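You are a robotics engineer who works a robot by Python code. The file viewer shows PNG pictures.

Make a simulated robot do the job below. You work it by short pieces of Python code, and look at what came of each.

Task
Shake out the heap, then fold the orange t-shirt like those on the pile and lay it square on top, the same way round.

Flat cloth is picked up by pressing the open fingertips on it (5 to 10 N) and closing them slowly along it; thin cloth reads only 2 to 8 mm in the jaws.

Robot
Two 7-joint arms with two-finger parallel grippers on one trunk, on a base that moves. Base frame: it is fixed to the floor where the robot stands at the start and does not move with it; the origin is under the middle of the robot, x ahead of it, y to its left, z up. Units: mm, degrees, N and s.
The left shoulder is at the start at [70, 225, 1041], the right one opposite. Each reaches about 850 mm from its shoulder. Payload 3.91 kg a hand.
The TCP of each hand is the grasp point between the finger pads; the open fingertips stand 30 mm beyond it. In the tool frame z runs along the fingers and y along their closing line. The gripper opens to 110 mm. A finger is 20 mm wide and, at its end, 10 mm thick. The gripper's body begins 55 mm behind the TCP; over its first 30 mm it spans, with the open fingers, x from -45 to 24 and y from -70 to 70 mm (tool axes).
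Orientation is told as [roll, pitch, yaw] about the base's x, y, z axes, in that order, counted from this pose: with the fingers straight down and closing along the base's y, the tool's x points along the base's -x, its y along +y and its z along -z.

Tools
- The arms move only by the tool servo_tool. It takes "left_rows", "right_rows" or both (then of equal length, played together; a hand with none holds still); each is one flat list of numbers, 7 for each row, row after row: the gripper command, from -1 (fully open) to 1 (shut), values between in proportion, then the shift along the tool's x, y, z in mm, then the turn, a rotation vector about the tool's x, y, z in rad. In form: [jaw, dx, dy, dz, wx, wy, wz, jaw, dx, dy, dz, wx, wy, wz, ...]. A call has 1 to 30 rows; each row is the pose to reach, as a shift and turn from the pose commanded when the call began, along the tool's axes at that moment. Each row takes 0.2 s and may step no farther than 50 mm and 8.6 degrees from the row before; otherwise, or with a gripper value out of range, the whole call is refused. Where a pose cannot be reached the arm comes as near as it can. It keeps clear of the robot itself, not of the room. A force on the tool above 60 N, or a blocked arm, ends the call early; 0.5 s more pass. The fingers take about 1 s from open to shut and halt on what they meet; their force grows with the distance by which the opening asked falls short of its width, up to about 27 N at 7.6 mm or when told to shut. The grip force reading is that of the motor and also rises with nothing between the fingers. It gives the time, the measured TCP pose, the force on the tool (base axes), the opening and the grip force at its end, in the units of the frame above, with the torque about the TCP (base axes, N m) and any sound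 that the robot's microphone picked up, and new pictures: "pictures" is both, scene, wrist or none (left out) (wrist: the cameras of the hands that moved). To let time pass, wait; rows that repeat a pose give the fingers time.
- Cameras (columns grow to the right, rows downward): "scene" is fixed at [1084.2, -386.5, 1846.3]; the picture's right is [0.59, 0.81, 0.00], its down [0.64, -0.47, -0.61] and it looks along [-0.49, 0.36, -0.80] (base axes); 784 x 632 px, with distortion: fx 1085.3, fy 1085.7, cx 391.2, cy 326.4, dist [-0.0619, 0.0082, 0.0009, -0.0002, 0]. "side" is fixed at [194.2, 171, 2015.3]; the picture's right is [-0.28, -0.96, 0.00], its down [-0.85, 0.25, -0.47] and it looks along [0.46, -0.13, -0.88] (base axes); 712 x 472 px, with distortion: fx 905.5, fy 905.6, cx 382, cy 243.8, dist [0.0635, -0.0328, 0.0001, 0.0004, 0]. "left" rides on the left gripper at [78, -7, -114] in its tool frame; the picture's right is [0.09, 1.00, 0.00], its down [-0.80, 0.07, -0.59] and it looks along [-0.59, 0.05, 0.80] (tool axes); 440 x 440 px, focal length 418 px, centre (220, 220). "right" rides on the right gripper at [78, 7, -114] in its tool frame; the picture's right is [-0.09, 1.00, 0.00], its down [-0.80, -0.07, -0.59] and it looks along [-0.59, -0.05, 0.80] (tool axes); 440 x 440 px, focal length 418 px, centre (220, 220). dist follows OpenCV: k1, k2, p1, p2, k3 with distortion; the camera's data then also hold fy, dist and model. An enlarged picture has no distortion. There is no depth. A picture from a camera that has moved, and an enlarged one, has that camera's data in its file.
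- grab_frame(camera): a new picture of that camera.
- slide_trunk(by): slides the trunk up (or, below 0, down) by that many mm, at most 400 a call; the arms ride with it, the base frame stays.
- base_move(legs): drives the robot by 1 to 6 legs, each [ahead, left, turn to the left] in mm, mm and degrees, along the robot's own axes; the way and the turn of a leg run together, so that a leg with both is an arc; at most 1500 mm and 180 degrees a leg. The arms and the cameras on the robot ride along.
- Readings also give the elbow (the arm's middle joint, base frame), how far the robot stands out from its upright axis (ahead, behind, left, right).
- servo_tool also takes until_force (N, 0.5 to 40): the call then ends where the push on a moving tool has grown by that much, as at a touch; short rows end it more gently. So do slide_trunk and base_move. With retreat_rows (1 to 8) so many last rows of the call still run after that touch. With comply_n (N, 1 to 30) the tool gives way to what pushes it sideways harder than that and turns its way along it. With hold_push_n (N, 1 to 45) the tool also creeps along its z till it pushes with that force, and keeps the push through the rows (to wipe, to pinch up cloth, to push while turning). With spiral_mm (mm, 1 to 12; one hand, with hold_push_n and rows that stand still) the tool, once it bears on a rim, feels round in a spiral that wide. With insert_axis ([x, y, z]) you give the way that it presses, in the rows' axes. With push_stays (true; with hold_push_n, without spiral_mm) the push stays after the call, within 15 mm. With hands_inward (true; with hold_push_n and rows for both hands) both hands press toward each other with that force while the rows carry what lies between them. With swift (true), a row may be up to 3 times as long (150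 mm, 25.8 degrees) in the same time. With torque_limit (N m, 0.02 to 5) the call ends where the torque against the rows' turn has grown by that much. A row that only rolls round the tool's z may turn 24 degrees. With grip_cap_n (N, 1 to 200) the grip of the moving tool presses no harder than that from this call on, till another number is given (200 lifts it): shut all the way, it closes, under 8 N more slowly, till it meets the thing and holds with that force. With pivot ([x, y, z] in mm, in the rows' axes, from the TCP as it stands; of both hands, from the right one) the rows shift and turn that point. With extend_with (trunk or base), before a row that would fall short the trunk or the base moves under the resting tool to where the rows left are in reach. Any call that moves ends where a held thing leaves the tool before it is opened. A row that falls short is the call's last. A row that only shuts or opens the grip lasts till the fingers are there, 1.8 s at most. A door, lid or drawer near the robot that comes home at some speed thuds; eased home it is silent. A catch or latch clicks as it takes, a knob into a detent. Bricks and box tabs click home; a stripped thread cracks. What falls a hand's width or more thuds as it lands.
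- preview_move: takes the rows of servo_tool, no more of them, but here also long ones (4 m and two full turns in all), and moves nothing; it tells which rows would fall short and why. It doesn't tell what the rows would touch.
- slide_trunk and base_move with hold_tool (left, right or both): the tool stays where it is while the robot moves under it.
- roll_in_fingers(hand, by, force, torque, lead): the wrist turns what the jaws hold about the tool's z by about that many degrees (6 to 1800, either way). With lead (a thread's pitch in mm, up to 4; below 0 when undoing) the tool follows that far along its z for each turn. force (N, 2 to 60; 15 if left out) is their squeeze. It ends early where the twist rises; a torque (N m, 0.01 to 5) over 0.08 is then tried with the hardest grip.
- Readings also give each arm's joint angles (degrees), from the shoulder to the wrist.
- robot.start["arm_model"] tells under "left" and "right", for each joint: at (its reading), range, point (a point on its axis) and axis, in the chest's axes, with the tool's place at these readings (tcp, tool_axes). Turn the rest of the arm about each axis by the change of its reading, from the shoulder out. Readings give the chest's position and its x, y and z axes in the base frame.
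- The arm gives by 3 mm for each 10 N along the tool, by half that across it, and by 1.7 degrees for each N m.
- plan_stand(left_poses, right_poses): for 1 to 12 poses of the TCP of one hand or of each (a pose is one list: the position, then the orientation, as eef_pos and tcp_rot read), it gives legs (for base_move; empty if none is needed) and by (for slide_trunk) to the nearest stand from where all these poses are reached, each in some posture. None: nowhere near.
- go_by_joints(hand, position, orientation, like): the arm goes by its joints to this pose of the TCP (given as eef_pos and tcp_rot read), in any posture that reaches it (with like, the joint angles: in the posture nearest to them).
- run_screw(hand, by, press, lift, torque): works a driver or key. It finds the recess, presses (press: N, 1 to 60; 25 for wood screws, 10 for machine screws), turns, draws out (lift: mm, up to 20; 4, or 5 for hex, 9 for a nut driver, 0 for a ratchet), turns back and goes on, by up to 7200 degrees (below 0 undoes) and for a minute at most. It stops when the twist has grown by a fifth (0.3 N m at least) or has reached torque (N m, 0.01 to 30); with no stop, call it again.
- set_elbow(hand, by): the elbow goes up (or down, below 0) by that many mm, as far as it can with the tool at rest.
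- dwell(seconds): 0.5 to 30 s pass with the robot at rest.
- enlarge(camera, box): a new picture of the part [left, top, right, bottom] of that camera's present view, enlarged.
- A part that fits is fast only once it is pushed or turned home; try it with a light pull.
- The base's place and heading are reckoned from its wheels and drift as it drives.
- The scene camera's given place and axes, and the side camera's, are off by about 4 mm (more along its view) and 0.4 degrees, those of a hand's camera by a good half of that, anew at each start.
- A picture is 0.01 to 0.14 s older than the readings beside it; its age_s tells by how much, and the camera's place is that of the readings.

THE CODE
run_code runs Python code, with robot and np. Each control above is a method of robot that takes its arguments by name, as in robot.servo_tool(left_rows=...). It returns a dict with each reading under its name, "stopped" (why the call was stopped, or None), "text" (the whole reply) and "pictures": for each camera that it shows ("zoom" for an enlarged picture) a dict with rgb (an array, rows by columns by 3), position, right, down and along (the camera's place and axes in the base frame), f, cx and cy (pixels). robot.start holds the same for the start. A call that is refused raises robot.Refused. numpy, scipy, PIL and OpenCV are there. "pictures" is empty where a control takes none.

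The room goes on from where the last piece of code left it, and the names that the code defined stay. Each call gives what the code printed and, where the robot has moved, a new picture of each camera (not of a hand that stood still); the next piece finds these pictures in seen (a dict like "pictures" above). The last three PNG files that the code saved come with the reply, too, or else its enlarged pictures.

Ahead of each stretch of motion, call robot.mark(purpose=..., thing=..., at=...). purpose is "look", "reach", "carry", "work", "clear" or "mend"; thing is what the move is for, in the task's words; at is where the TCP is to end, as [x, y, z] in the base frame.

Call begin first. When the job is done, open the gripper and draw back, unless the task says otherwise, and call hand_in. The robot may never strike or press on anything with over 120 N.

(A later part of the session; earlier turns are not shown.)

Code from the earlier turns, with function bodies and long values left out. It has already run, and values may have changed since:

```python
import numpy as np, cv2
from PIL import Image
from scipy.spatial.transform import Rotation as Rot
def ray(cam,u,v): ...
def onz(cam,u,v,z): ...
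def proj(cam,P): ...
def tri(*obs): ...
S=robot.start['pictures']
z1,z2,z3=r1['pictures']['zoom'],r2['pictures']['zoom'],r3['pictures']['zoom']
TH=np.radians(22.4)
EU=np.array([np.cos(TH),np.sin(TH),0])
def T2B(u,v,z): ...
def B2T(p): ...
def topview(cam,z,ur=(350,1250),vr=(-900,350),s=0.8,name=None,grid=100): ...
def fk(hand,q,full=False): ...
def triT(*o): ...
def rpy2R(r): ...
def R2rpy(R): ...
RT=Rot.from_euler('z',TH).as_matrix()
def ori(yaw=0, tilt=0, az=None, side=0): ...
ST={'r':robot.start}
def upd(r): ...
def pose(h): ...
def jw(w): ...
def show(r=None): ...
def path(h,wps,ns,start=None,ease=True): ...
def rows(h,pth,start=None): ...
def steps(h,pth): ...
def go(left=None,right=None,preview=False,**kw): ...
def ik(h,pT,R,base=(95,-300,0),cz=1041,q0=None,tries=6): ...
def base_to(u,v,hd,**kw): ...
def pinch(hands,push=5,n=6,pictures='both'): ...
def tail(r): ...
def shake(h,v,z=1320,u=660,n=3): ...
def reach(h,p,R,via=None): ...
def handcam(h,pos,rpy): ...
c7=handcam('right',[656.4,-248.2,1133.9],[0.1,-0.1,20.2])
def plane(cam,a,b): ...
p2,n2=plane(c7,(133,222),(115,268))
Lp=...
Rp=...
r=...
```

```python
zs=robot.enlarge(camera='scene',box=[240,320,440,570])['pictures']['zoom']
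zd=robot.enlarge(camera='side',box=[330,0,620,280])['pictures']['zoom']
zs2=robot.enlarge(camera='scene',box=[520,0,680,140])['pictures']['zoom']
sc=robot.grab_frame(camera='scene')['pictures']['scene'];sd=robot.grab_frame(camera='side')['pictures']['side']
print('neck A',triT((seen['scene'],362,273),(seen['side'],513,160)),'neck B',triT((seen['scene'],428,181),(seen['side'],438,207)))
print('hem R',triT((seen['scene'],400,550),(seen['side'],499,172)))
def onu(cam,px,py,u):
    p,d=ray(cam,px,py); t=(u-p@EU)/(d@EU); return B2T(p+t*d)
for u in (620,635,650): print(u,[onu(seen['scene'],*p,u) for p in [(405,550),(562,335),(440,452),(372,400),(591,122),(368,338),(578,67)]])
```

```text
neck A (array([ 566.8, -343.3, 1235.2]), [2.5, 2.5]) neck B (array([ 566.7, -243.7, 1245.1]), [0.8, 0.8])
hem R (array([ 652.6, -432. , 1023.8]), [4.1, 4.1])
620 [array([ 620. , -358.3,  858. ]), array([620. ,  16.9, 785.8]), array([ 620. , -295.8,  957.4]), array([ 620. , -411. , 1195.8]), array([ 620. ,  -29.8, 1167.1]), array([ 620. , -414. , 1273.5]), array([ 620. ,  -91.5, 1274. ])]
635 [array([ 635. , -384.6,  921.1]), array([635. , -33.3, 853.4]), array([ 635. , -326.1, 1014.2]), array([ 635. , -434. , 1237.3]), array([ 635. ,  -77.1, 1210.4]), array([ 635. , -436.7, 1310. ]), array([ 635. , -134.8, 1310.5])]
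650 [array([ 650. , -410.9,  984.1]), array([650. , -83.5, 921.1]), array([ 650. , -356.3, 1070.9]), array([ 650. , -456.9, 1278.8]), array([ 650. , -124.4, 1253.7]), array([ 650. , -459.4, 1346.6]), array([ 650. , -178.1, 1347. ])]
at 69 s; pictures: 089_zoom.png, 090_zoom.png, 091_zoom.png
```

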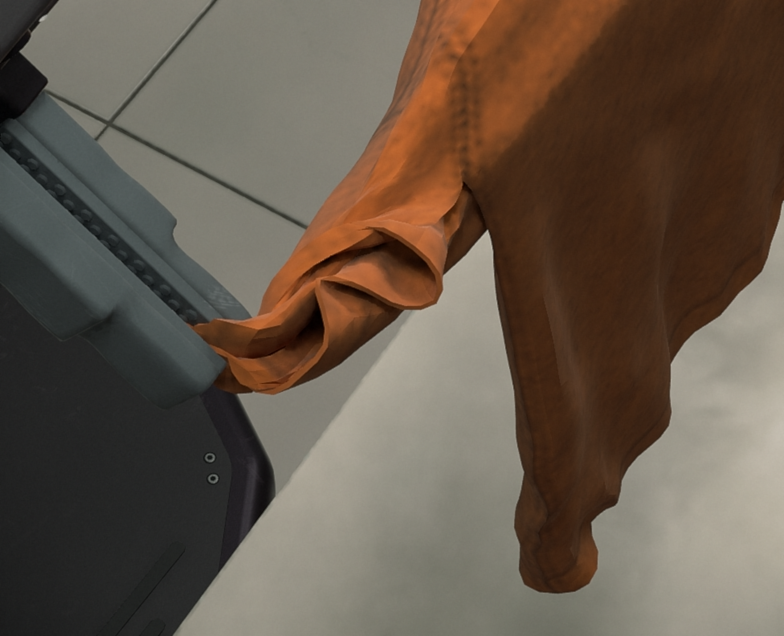

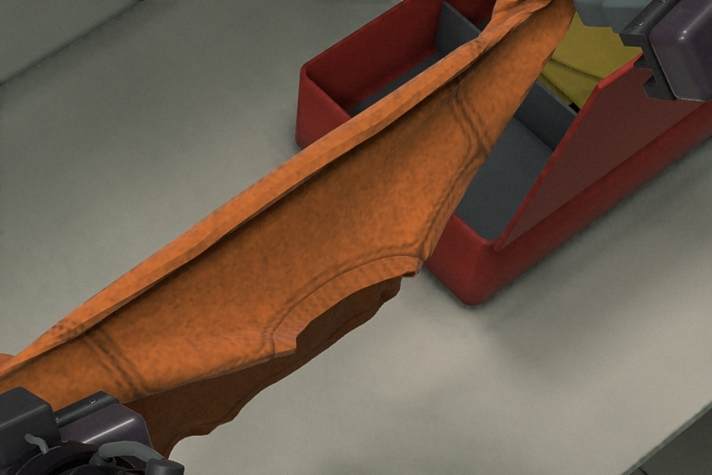

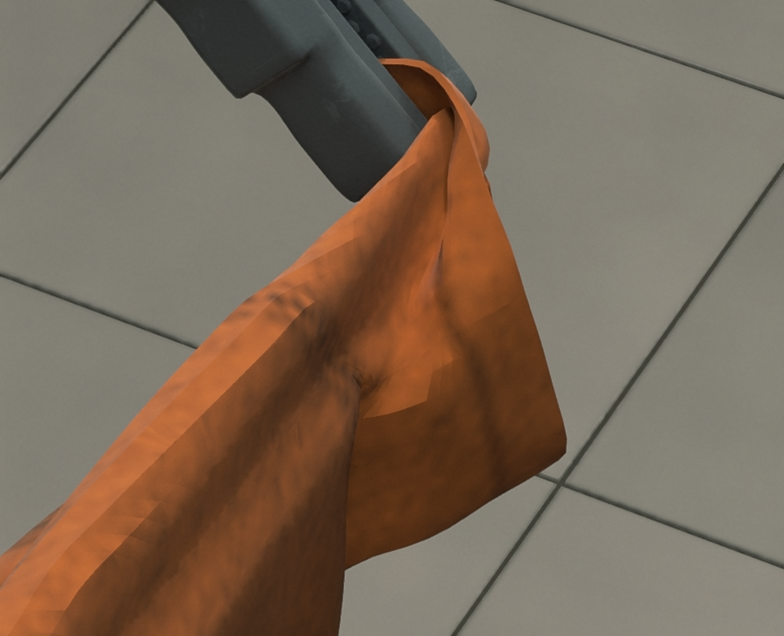

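```python
def lay(h):
    s=1 if h=='left' else -1
    v=-48 if h=='left' else -520
    def o(t,az): return ori(az*0.5,t,az=az)
    azs=[-8,-5,-5,-3,0,0] if h=='left' else [-15,-25,-25,-25,-18,-5]
    W=[(715,1295,58),(815,1190,57),(812,1085,53),(720,975,40),(615,878,24),(570,836,12)]
    return path(h,[((u,v,z),o(t,az),None) for (u,z,t),az in zip(W,azs)],[5,5,4,5,5,4])
Lp=lay('left');Rp=lay('right')
r=go(left=Lp,right=Rp,preview=True)
# clearance of the right arm from the lid, by my own model
def armpts(h,pth,base=(72,-300.6,-2.2)):
    q=np.array(ST['r'][h+'_joint angles']);out=[]
    Rb=Rot.from_euler('z',TH+np.radians(base[2])).as_matrix(); pb=T2B(base[0],base[1],ST['r']['chest position'][2])+Rb@np.array([3.5,0,0])
    for p,R,_ in pth:
        e,q=ik(h,p,R,base=base,cz=ST['r']['chest position'][2],q0=q,tries=1); P,A,pts,_=fk(h,q,True)
        out.append((e,q,np.array([B2T(Rb@x+pb) for x in list(pts)+[P]]),R,p))
    return out
def lidclear(o):
    lid=np.array([[671-43*t,-585-dv,929+250*t] for t in np.linspace(0,1,14) for dv in (0,40,80,120)]+[[u,-587,912] for u in range(680,940,20)])
    res=[]
    for e,q,P,R,p in o:
        d=[]
        for a,b,rad in ((3,4,48),(4,5,58),(5,6,52)):
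            L=np.linspace(P[a],P[b],12); d.append(np.linalg.norm(L[:,None]-lid[None],axis=2).min()-rad)
        G=np.array([np.array(p)+RT.T@R@np.array([x,y,z]) for x in (-45,24) for y in (-66,0,66) for z in (-55,-85,-115)]+[np.array(p)+RT.T@R@np.array([95,y,-120]) for y in (-20,25)])
        d.append(np.linalg.norm(G[:,None]-lid[None],axis=2).min()); res.append(int(min(d)))
    return res
o=armpts('right',Rp);print(lidclear(o),max(x[0] for x in o))
```

```text
[('left', (np.float64(34.5), np.float64(3.2))), ('right', (np.float64(34.4), np.float64(3.6)))]
every row is in reach
[167, 156, 146, 138, 133, 127, 110, 99, 95, 98, 90, 81, 77, 73, 66, 53, 41, 27, 21, 26, 15, 10, 28, 44, 55, 65, 73, 76] 0.0
at 69 s; pictures: scene, side
```

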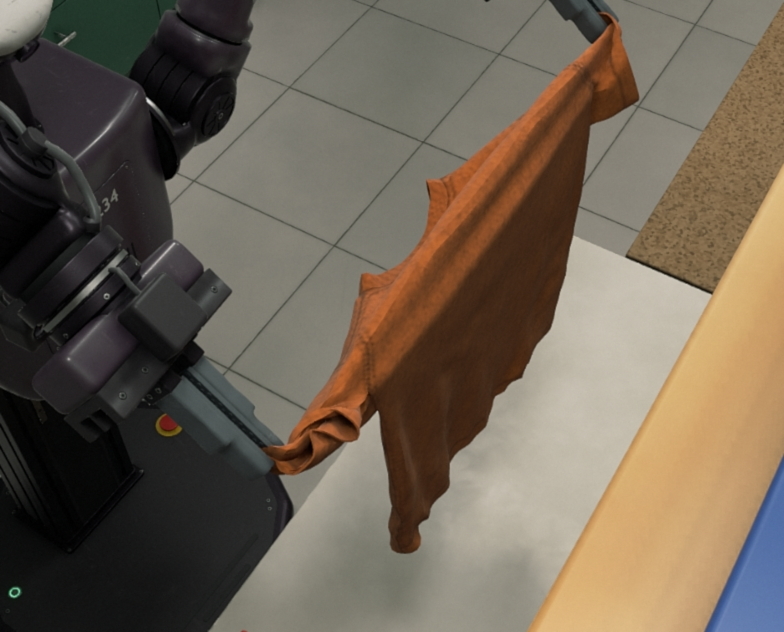

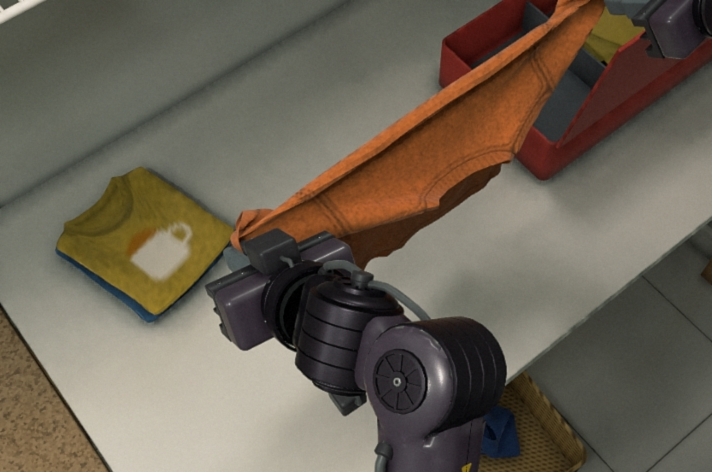

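```python
def lay(h):
    v=-34 if h=='left' else -506
    def o(t,az): return ori(az*0.4,t,az=az)
    azs=[-8,-5,-5,-3,0] if h=='left' else [-15,-25,-28,-32,-32]
    W=[(715,1295,58),(812,1190,57),(808,1085,53),(718,975,41),(618,880,28)]
    return path(h,[((u,v,z),o(t,az),None) for (u,z,t),az in zip(W,azs)],[5,5,4,5,5])
Lp=lay('left');Rp=lay('right')
r=go(left=Lp,right=Rp,preview=True)
o=armpts('right',Rp);cl=lidclear(o);print(cl)
if 'every row' in r['text'] and min(cl)>24:
    robot.mark(purpose='work',thing='orange t-shirt (lay flat)',at=list(map(float,T2B(572,-270,836))))
    r=go(left=Lp,right=Rp,pictures='both'); tail(r)
```

```text
[('left', (np.float64(33.9), np.float64(2.7))), ('right', (np.float64(33.8), np.float64(3.4)))]
every row is in reach
[167, 157, 147, 141, 137, 133, 119, 108, 104, 106, 98, 90, 87, 84, 79, 69, 56, 42, 40, 44, 29, 31, 44, 51]
t 74.2 stopped None
  left T [620.7 -33.8 880.4] rot [-0.1, -28.4, 22.3] F [3.4, -2.6, 1.2] w 2.7 g 26.5 q [128.4, 61.0, -121.9, 113.2, -67.4, -5.1, 141.7] elb [ 292.4  171.5 1133. ]
  right T [ 619.3 -505.7  879.9] rot [-10.1, -26.6, 11.6] F [-0.9, 3.2, -0.8] w 3.1 g 27.3 q [125.7, 29.2, -121.4, 103.7, -75.7, -1.2, 170.6] elb [ 354.4 -667.4 1191. ]
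   >> stops so far: 1
at 74 s; pictures: scene, right, left, side
```

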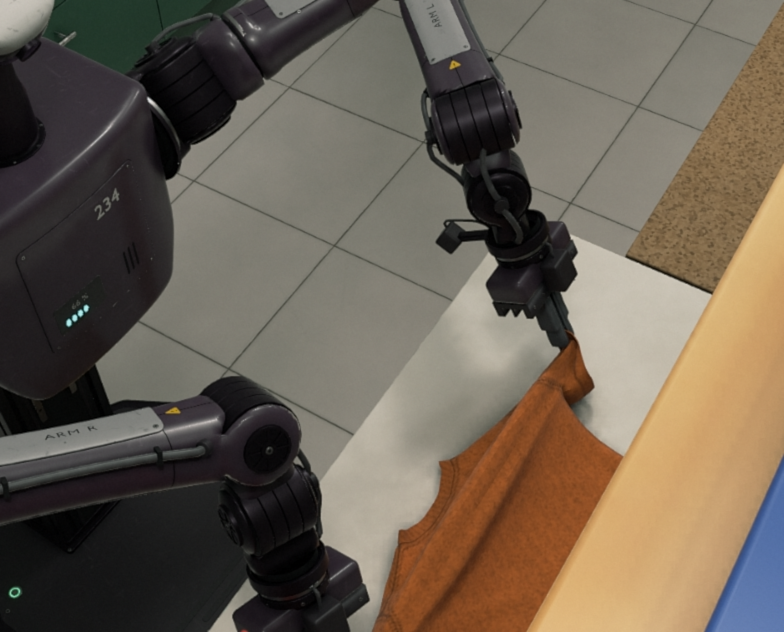

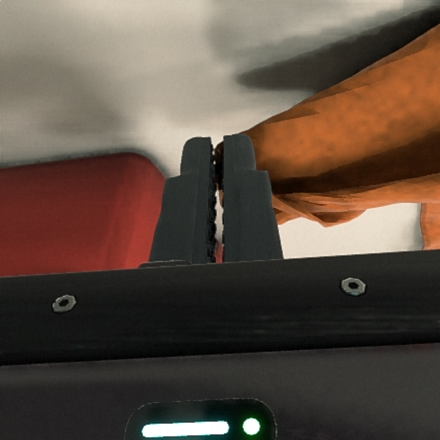

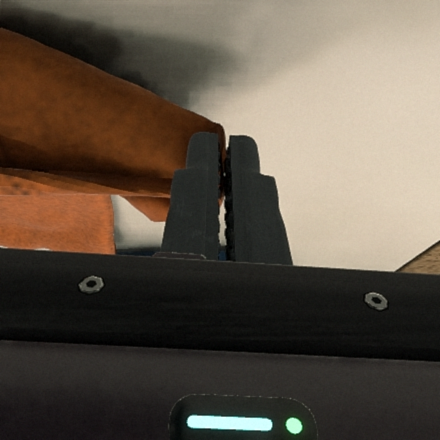

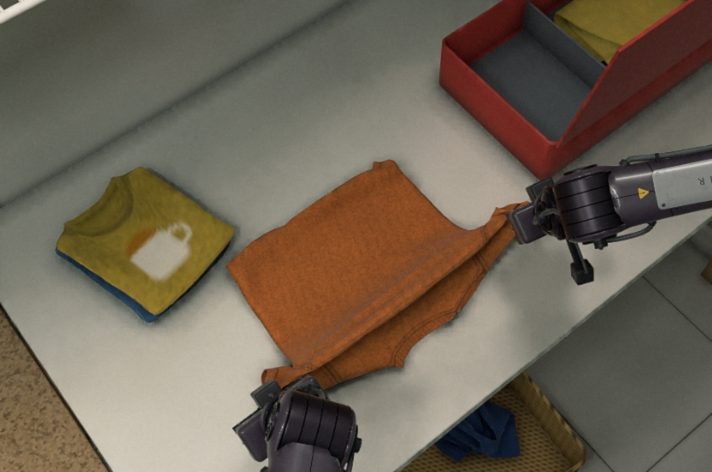

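```python
ZT=798.
zd=robot.enlarge(camera='side',box=[210,140,550,400])['pictures']['zoom']
topview(zd,ZT+5,ur=(460,940),vr=(-560,20),s=1.8,name='b.png',grid=50);
print('neck A',triT((seen['scene'],399,531),(seen['side'],456,316)),'neck B',triT((seen['scene'],440,461),(seen['side'],402,367)))
```

```text
neck A (array([ 591.7, -327.3,  816.9]), [2.5, 2.5]) neck B (array([ 583.5, -222.5,  800.4]), [0.9, 0.9])
at 75 s; pictures: b.png
```

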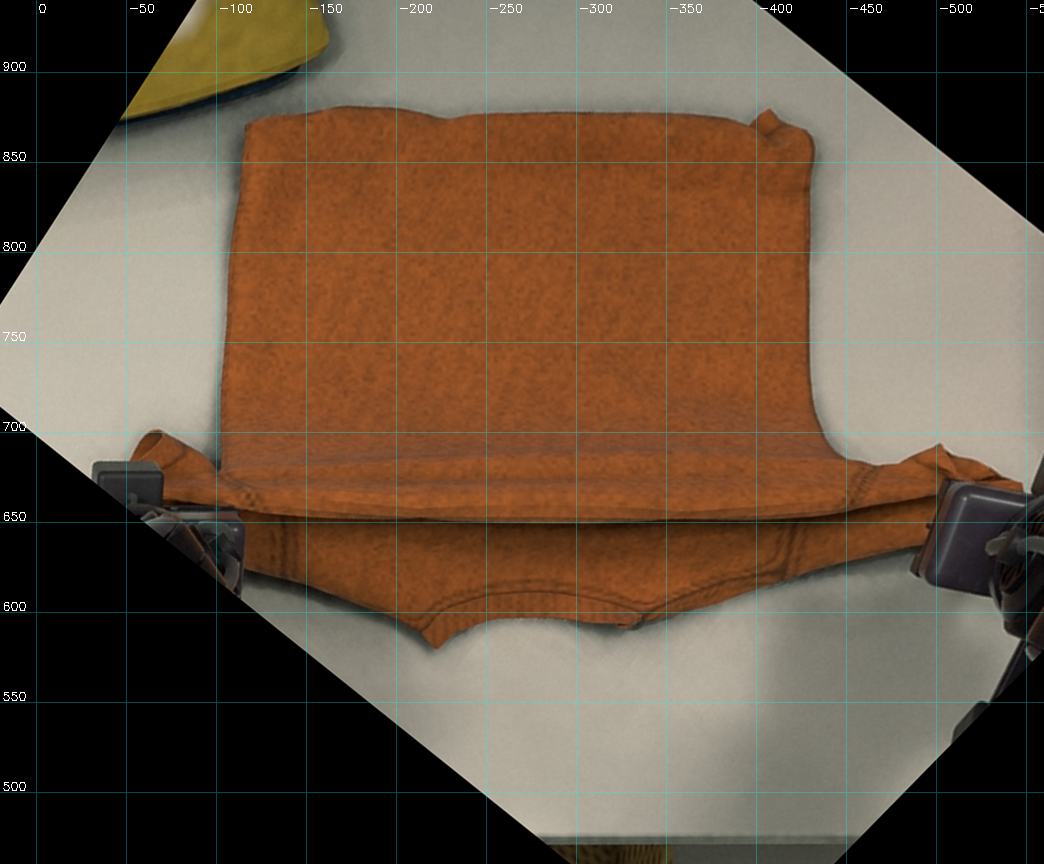

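```python
zs=robot.enlarge(camera='scene',box=[360,400,560,632])['pictures']['zoom']
zd2=robot.enlarge(camera='side',box=[340,240,520,385])['pictures']['zoom']
zd3=robot.enlarge(camera='side',box=[340,145,430,205])['pictures']['zoom']
```

```text
at 75 s; pictures: 100_zoom.png, 101_zoom.png, 102_zoom.png
```

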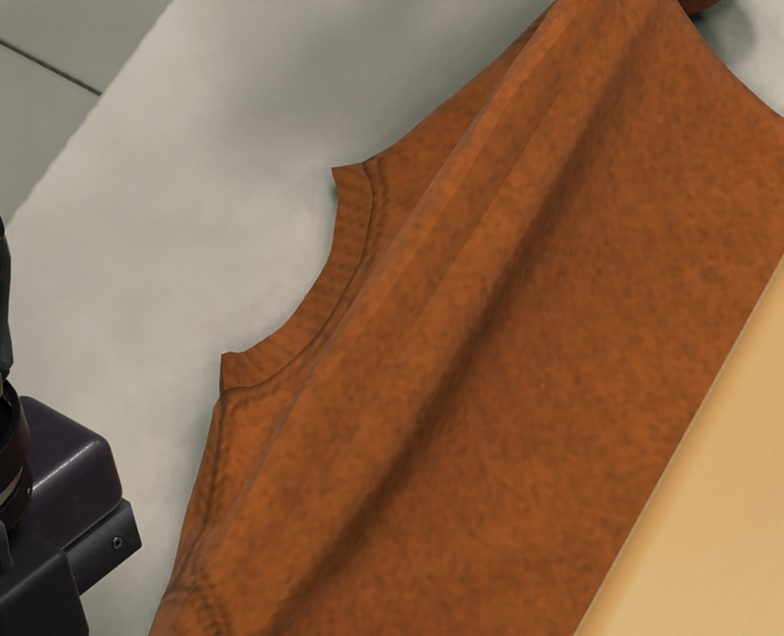

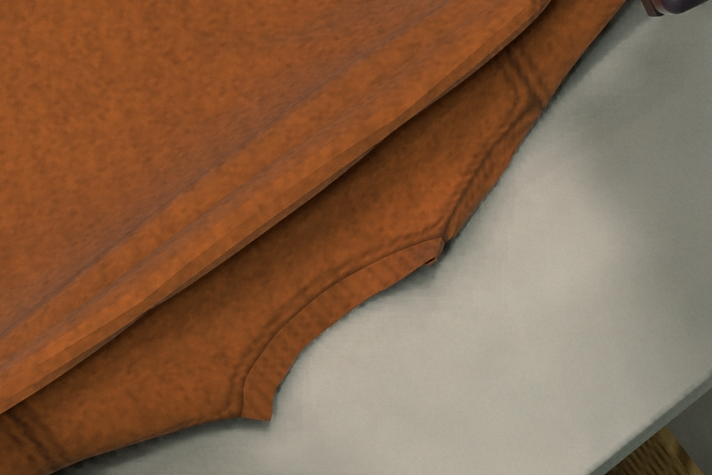

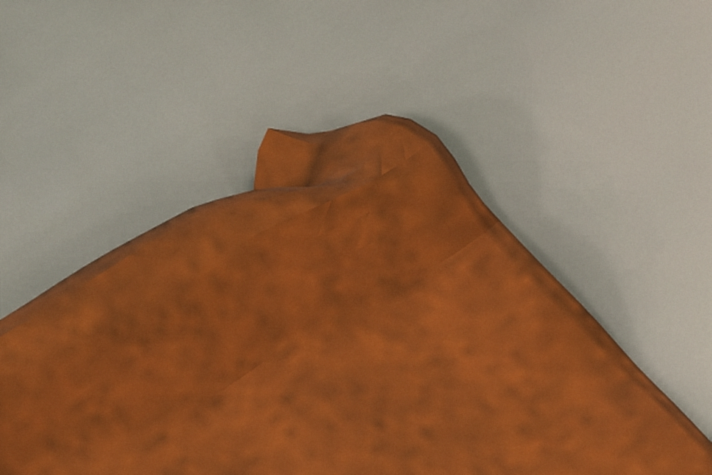

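```python
Lp=path('left',[((596,-36,893),ori(0,22),None),((563,-36,892),ori(0,16),None)],[3,4])
Rp=path('right',[((596,-504,893),ori(-8,22,az=-22),None),((563,-504,892),ori(-2,16,az=-8),None)],[3,4])
r=go(left=Lp,right=Rp,pictures='both'); tail(r)
zd=robot.enlarge(camera='side',box=[210,140,560,430])['pictures']['zoom']
topview(zd,ZT+5,ur=(460,940),vr=(-560,20),s=1.8,name='b.png',grid=50);
```

```text
t 77.0 stopped None
  left T [561.7 -35.5 891.3] rot [0.2, -15.7, 22.5] F [2.7, -2.5, -0.1] w 2.7 g 27.1 q [133.6, 60.1, -121.4, 115.9, -78.6, 8.6, 145.0] elb [ 285.9  168.8 1146. ]
  right T [ 561.8 -505.4  892.3] rot [-1.9, -15.8, 20.8] F [0.2, 2.7, -1.3] w 3.1 g 27.5 q [130.1, 42.0, -118.5, 113.0, -73.9, 11.0, 157.5] elb [ 312.6 -721.6 1184. ]
   >> stops so far: 1
at 77 s; pictures: scene, right, left, side, b.png
```

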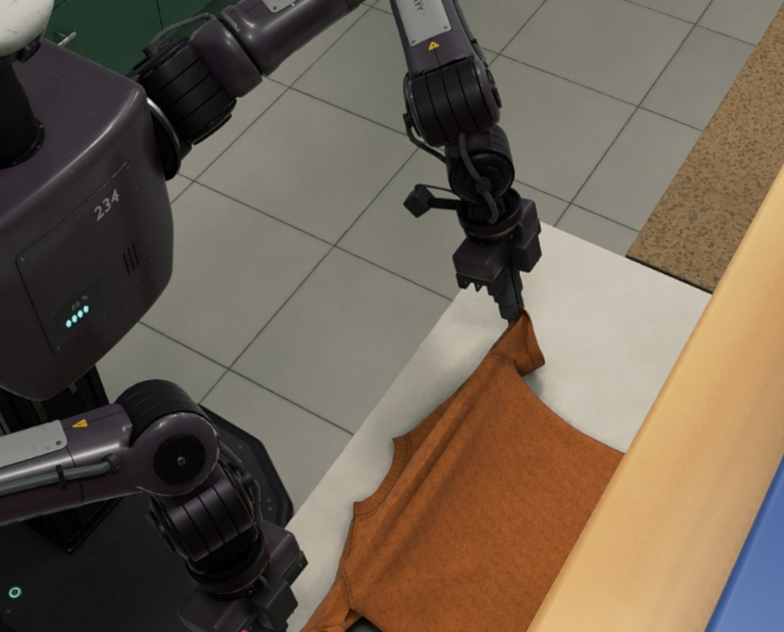

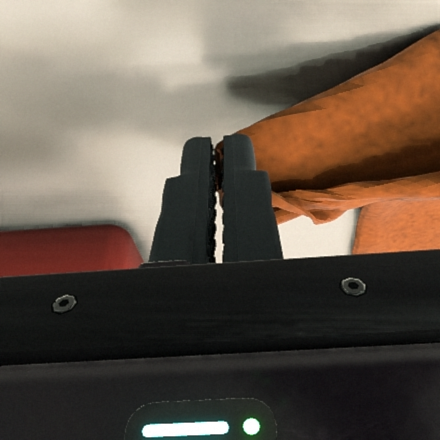

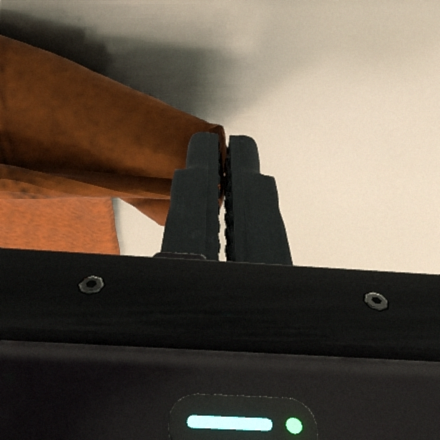

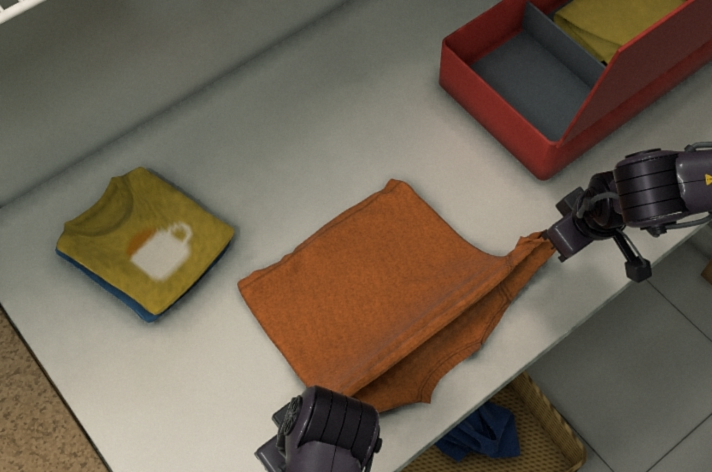

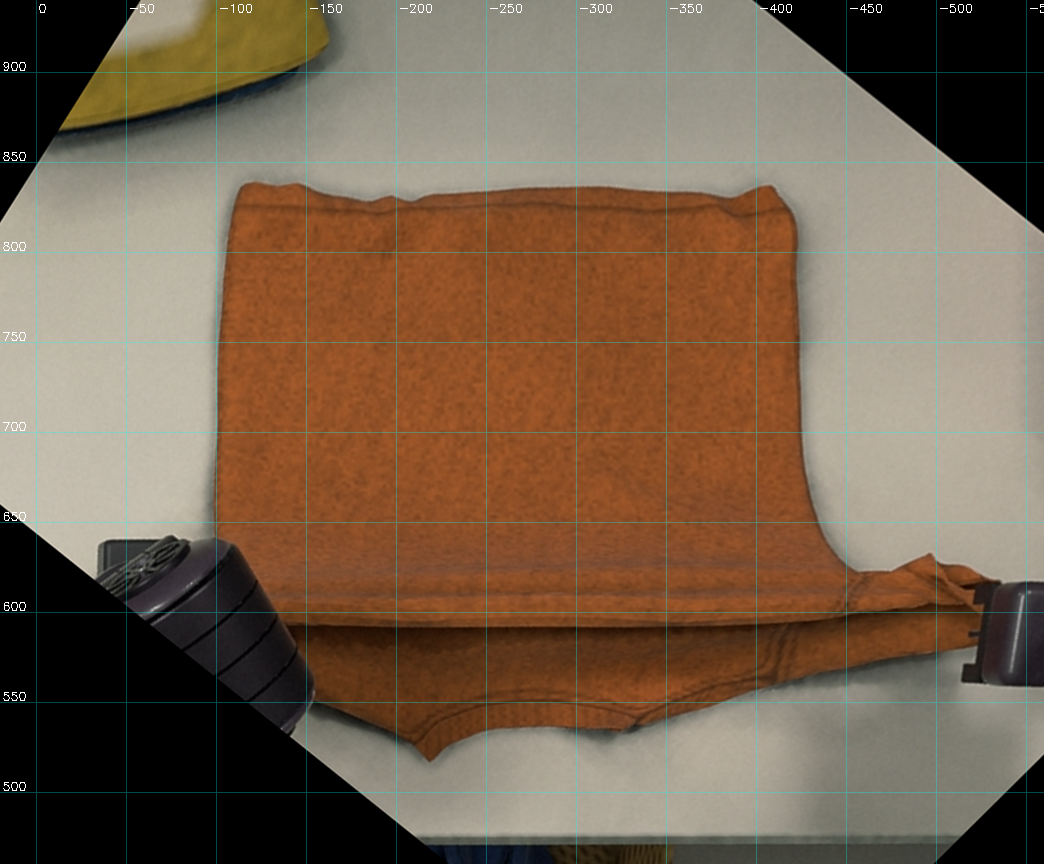

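```python
a=robot.enlarge(camera='side',box=[225,225,335,305])['pictures']['zoom']
b=robot.enlarge(camera='side',box=[315,165,425,245])['pictures']['zoom']
c=robot.enlarge(camera='scene',box=[290,300,560,632])['pictures']['zoom']
print('neck A',triT((seen['scene'],354,502),(seen['side'],481,347)),'neck B',triT((seen['scene'],392,438),(seen['side'],430,403)))
```

```text
neck A (array([ 533.5, -323.3,  817.5]), [2.5, 2.5]) neck B (array([ 520.1, -221.1,  793.2]), [1.1, 1.1])
at 77 s; pictures: 106_zoom.png, 107_zoom.png, 108_zoom.png
```

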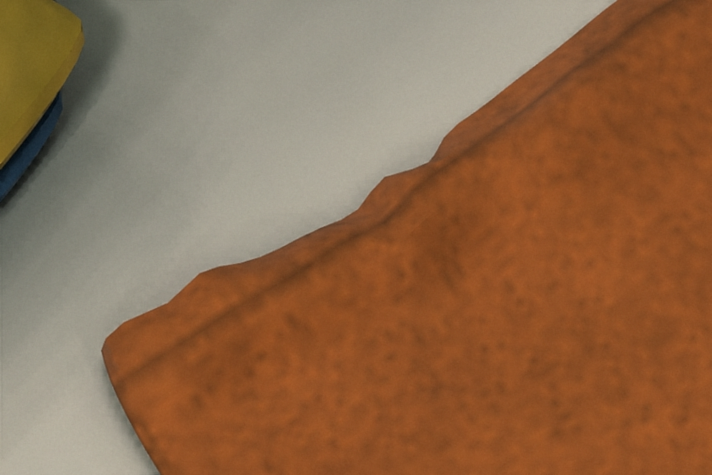

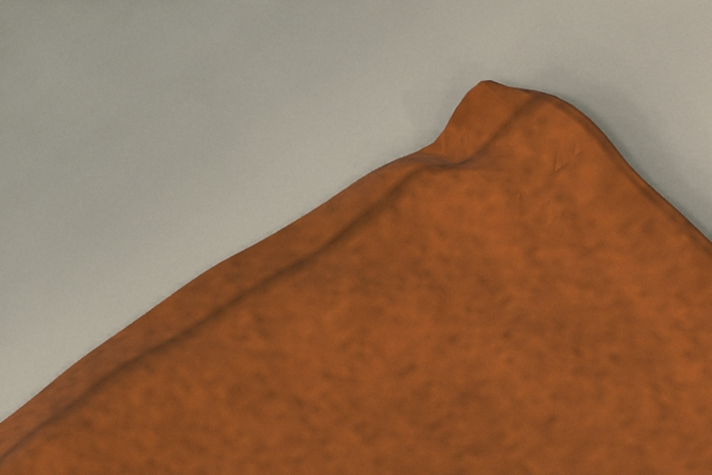

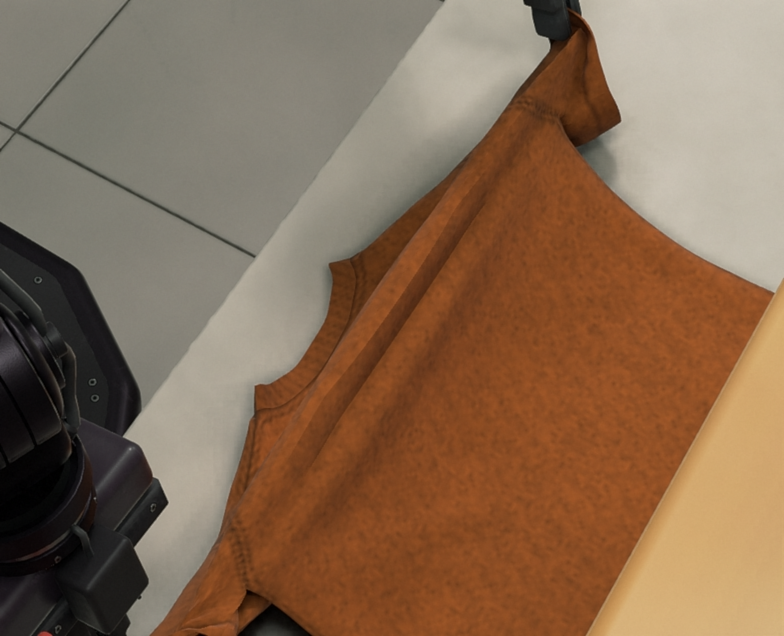

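```python
Lp=path('left',[((548,-38,834),ori(0,6),None)],[5])
Rp=path('right',[((548,-502,834),ori(2,6),None)],[5])
r=go(left=Lp,right=Rp,pictures='both'); tail(r)
zd=robot.enlarge(camera='side',box=[210,140,560,450])['pictures']['zoom']
topview(zd,ZT+5,ur=(430,910),vr=(-560,20),s=1.8,name='b.png',grid=50);
for z in (815,830,845):
    P=[B2T(onz(z1,*p,z))[:2] for p in [(382,411),(577,205),(137,240),(347,42),(157,181),(275,67)]];print(z,np.array(P).round(0).tolist(),np.linalg.norm(P[0]-P[1]),np.linalg.norm(P[2]-P[3]),np.linalg.norm(P[0]-P[2]),np.linalg.norm(P[1]-P[3]))
```

```text
t 78.5 stopped None
  left T [548.3 -38.1 834.4] rot [-0.2, -6.1, 22.3] F [1.0, -0.3, 3.6] w 2.7 g 26.8 q [127.0, 56.6, -125.1, 112.4, -75.8, 11.8, 144.1] elb [ 308.6  158.3 1140. ]
  right T [ 548.2 -501.7  834.4] rot [0.4, -6.1, 24.2] F [0.7, 0.9, 2.0] w 3.1 g 26.9 q [123.2, 40.9, -121.3, 109.7, -70.3, 14.9, 152.0] elb [ 332.1 -718.8 1163. ]
   >> stops so far: 1
815 [[862.0, 6.0], [904.0, -158.0], [1050.0, 62.0], [1092.0, -112.0], [1078.0, 32.0], [1105.0, -66.0]] 170.01198556497232 178.2546178332177 195.5287477371312 193.67283478551218
830 [[854.0, 7.0], [896.0, -155.0], [1040.0, 62.0], [1082.0, -109.0], [1068.0, 33.0], [1094.0, -65.0]] 167.8873669000764 176.0269920167566 193.0852492650353 191.2525294270329
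845 [[847.0, 8.0], [888.0, -152.0], [1030.0, 62.0], [1071.0, -107.0], [1057.0, 33.0], [1083.0, -63.0]] 165.76274823518048 173.79936620029568 190.64175079293912 188.83222406855384
at 79 s; pictures: scene, right, left, side, b.png
```

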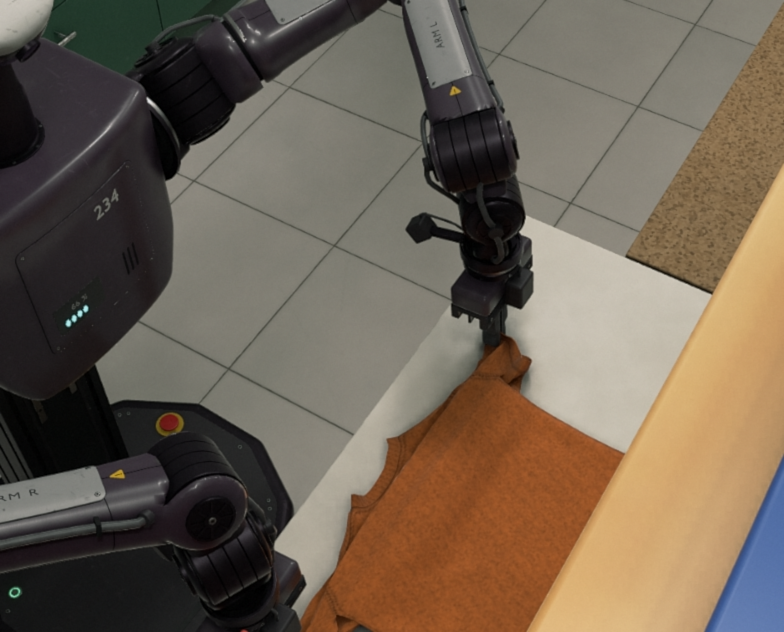

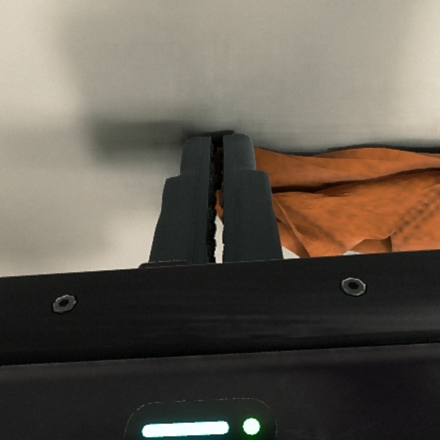

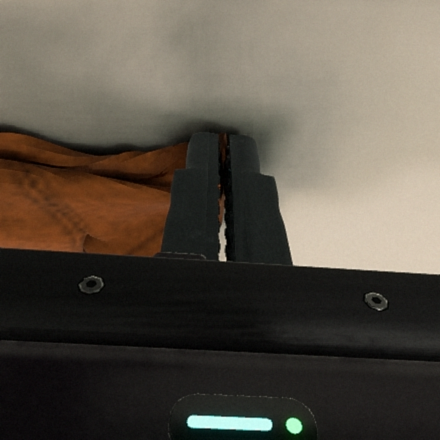

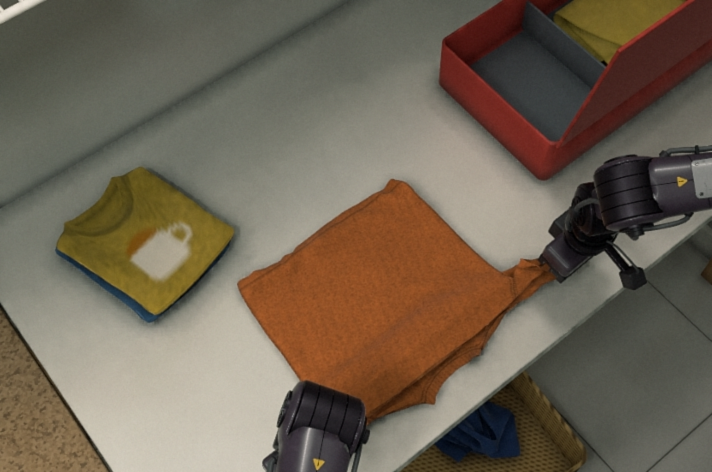

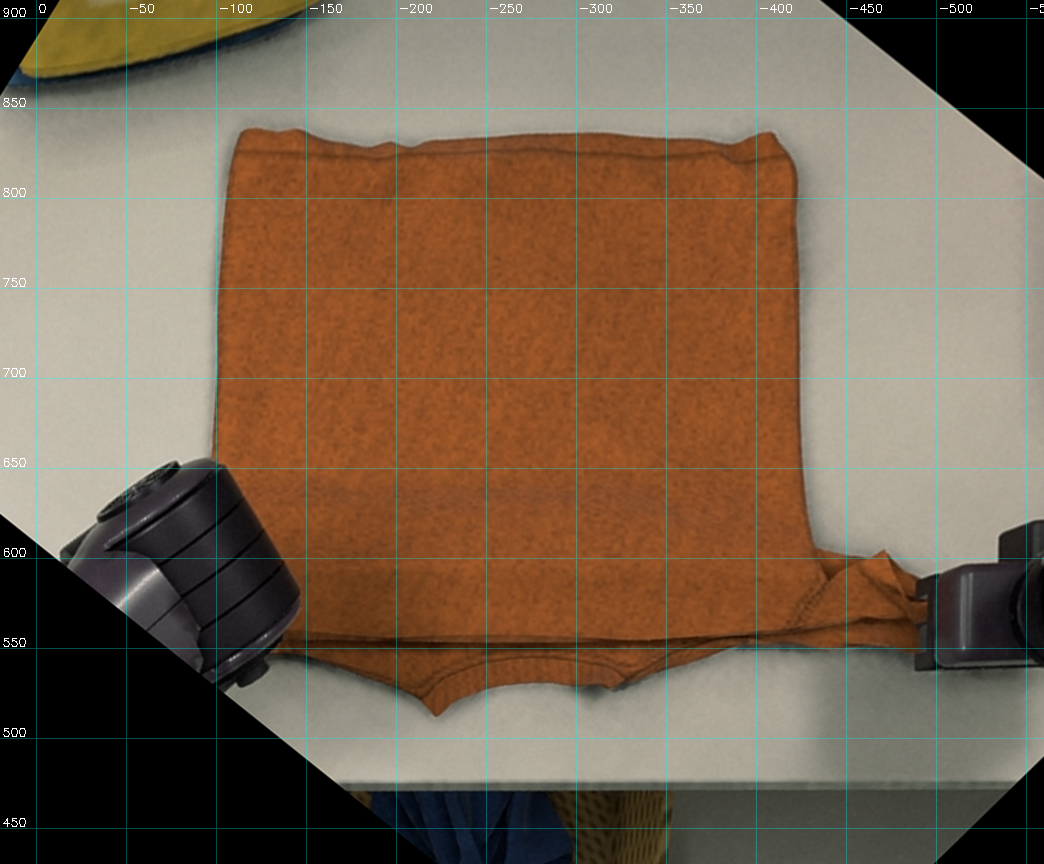

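```python
ZT=801.
robot.mark(purpose='mend',thing='orange t-shirt (pleat across the shoulders)',at=list(map(float,T2B(622,-270,838))))
Lp=path('left',[((580,-37,856),ori(0,8),None),((624,-37,838),ori(0,6),None)],[4,4])
Rp=path('right',[((580,-503,856),ori(3,8),None),((624,-503,838),ori(3,6),None)],[4,4])
o=armpts('right',Rp);cl=lidclear(o);print(cl)
if min(cl)>15:
    r=go(left=Lp,right=Rp,pictures='both'); tail(r)
    zd=robot.enlarge(camera='side',box=[210,140,560,450])['pictures']['zoom']
    topview(zd,ZT+5,ur=(430,910),vr=(-560,20),s=1.8,name='b.png',grid=50);
```

```text
[79, 72, 62, 53, 42, 30, 22, 19]
t 80.6 stopped None
  left T [624.1 -37.6 837.8] rot [0.2, -5.9, 22.4] F [-1.2, -2.5, 0.5] w 2.7 g 27.2 q [121.2, 45.7, -123.8, 93.2, -74.1, 16.0, 136.7] elb [ 352.8  118.5 1146. ]
  right T [ 623.8 -502.4  837.5] rot [-0.1, -6.1, 25.4] F [-1.3, 0.8, -1.0] w 3.1 g 27.2 q [119.7, 31.0, -123.1, 90.2, -69.0, 20.1, 142.1] elb [ 364.9 -676.1 1163. ]
   >> stops so far: 1
at 81 s; pictures: scene, right, left, side, b.png
```

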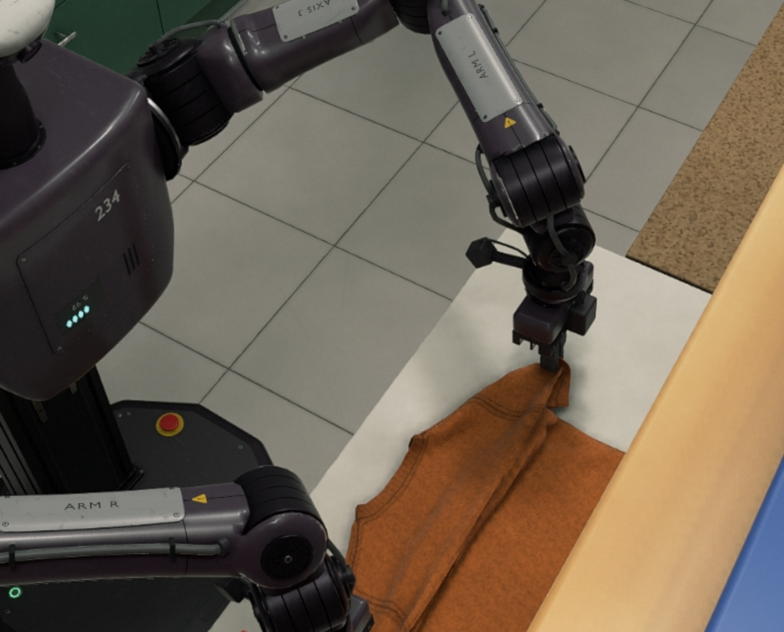

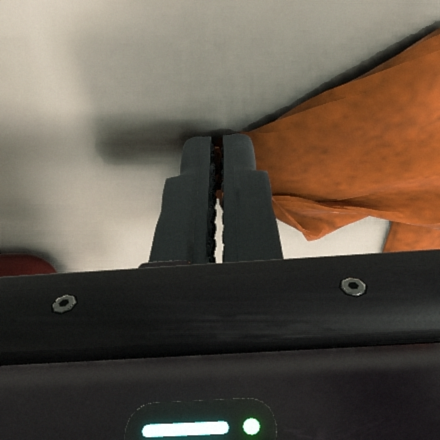

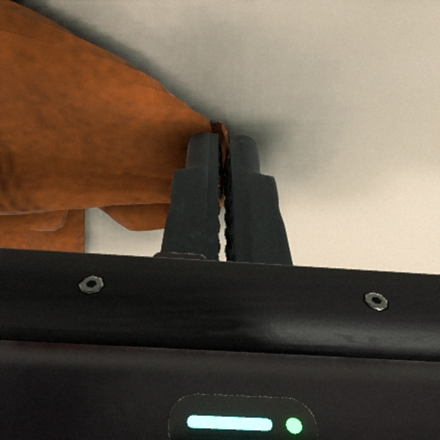

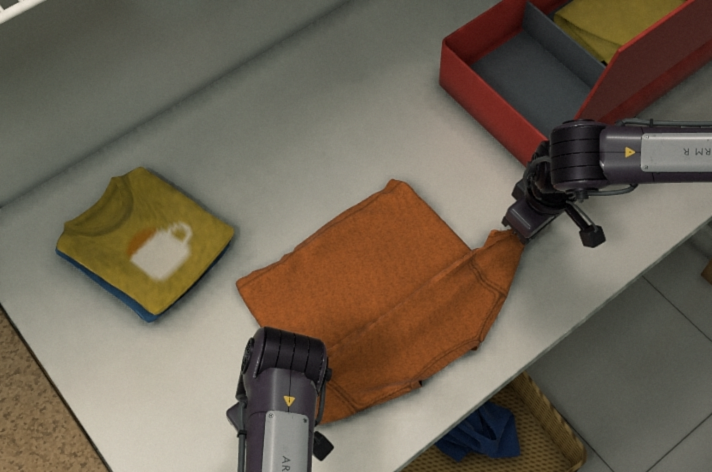

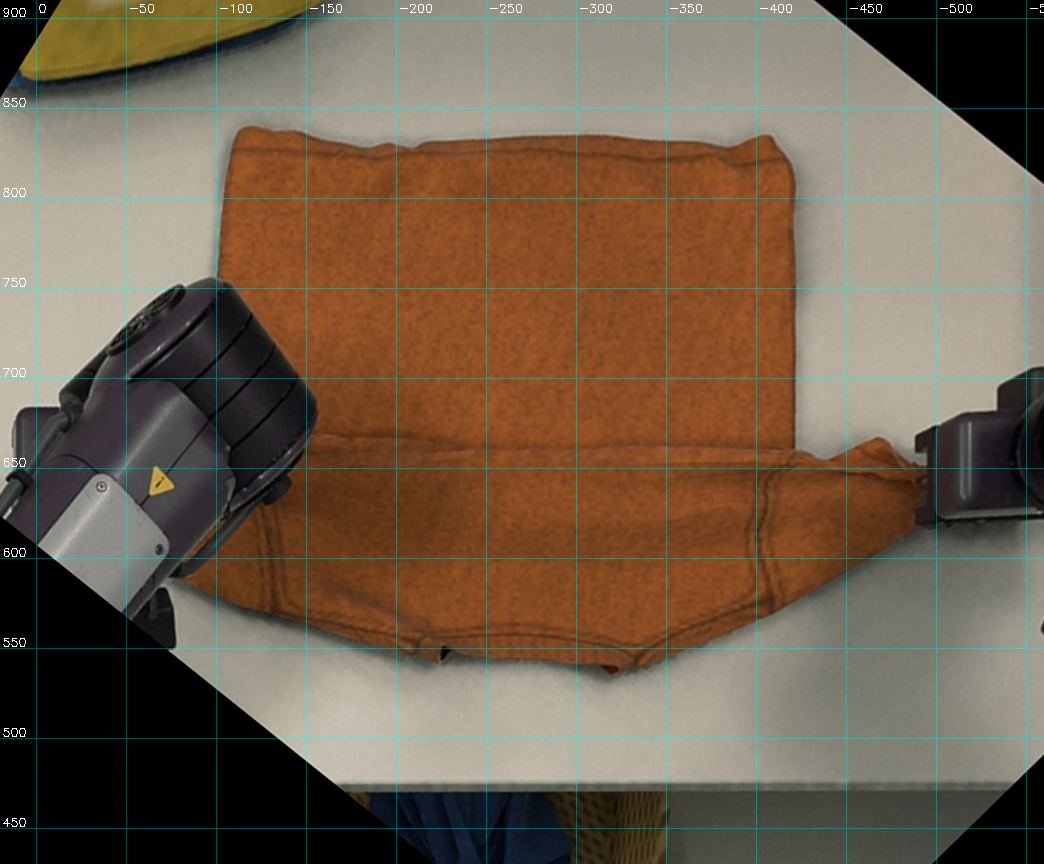

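```python
c0=robot.enlarge(camera='scene',box=[320,340,600,632])['pictures']['zoom'];Image.fromarray(c0['rgb']).save('before.png')
Lp=path('left',[((556,-38,836),ori(0,4),None)],[8])
Rp=path('right',[((556,-502,836),ori(3,4),None)],[8])
r=go(left=Lp,right=Rp,pictures='both'); tail(r)
zd=robot.enlarge(camera='side',box=[210,140,560,450])['pictures']['zoom']
topview(zd,ZT+5,ur=(430,910),vr=(-560,20),s=1.8,name='b.png',grid=50);
```

```text
t 82.5 stopped None
  left T [555.6 -37.6 835.7] rot [0.0, -4.2, 22.4] F [3.7, -0.7, 1.9] w 2.7 g 26.4 q [125.1, 54.7, -123.5, 108.9, -77.3, 13.6, 142.7] elb [ 318.6  151.  1140. ]
  right T [ 555.7 -501.6  836.5] rot [-0.2, -4.1, 25.4] F [0.8, 1.5, -0.8] w 3.1 g 27.4 q [122.0, 38.8, -120.6, 105.8, -72.2, 17.3, 148.9] elb [ 340.4 -709.2 1163. ]
   >> stops so far: 1
at 83 s; pictures: scene, right, left, side, before.png, b.png
```

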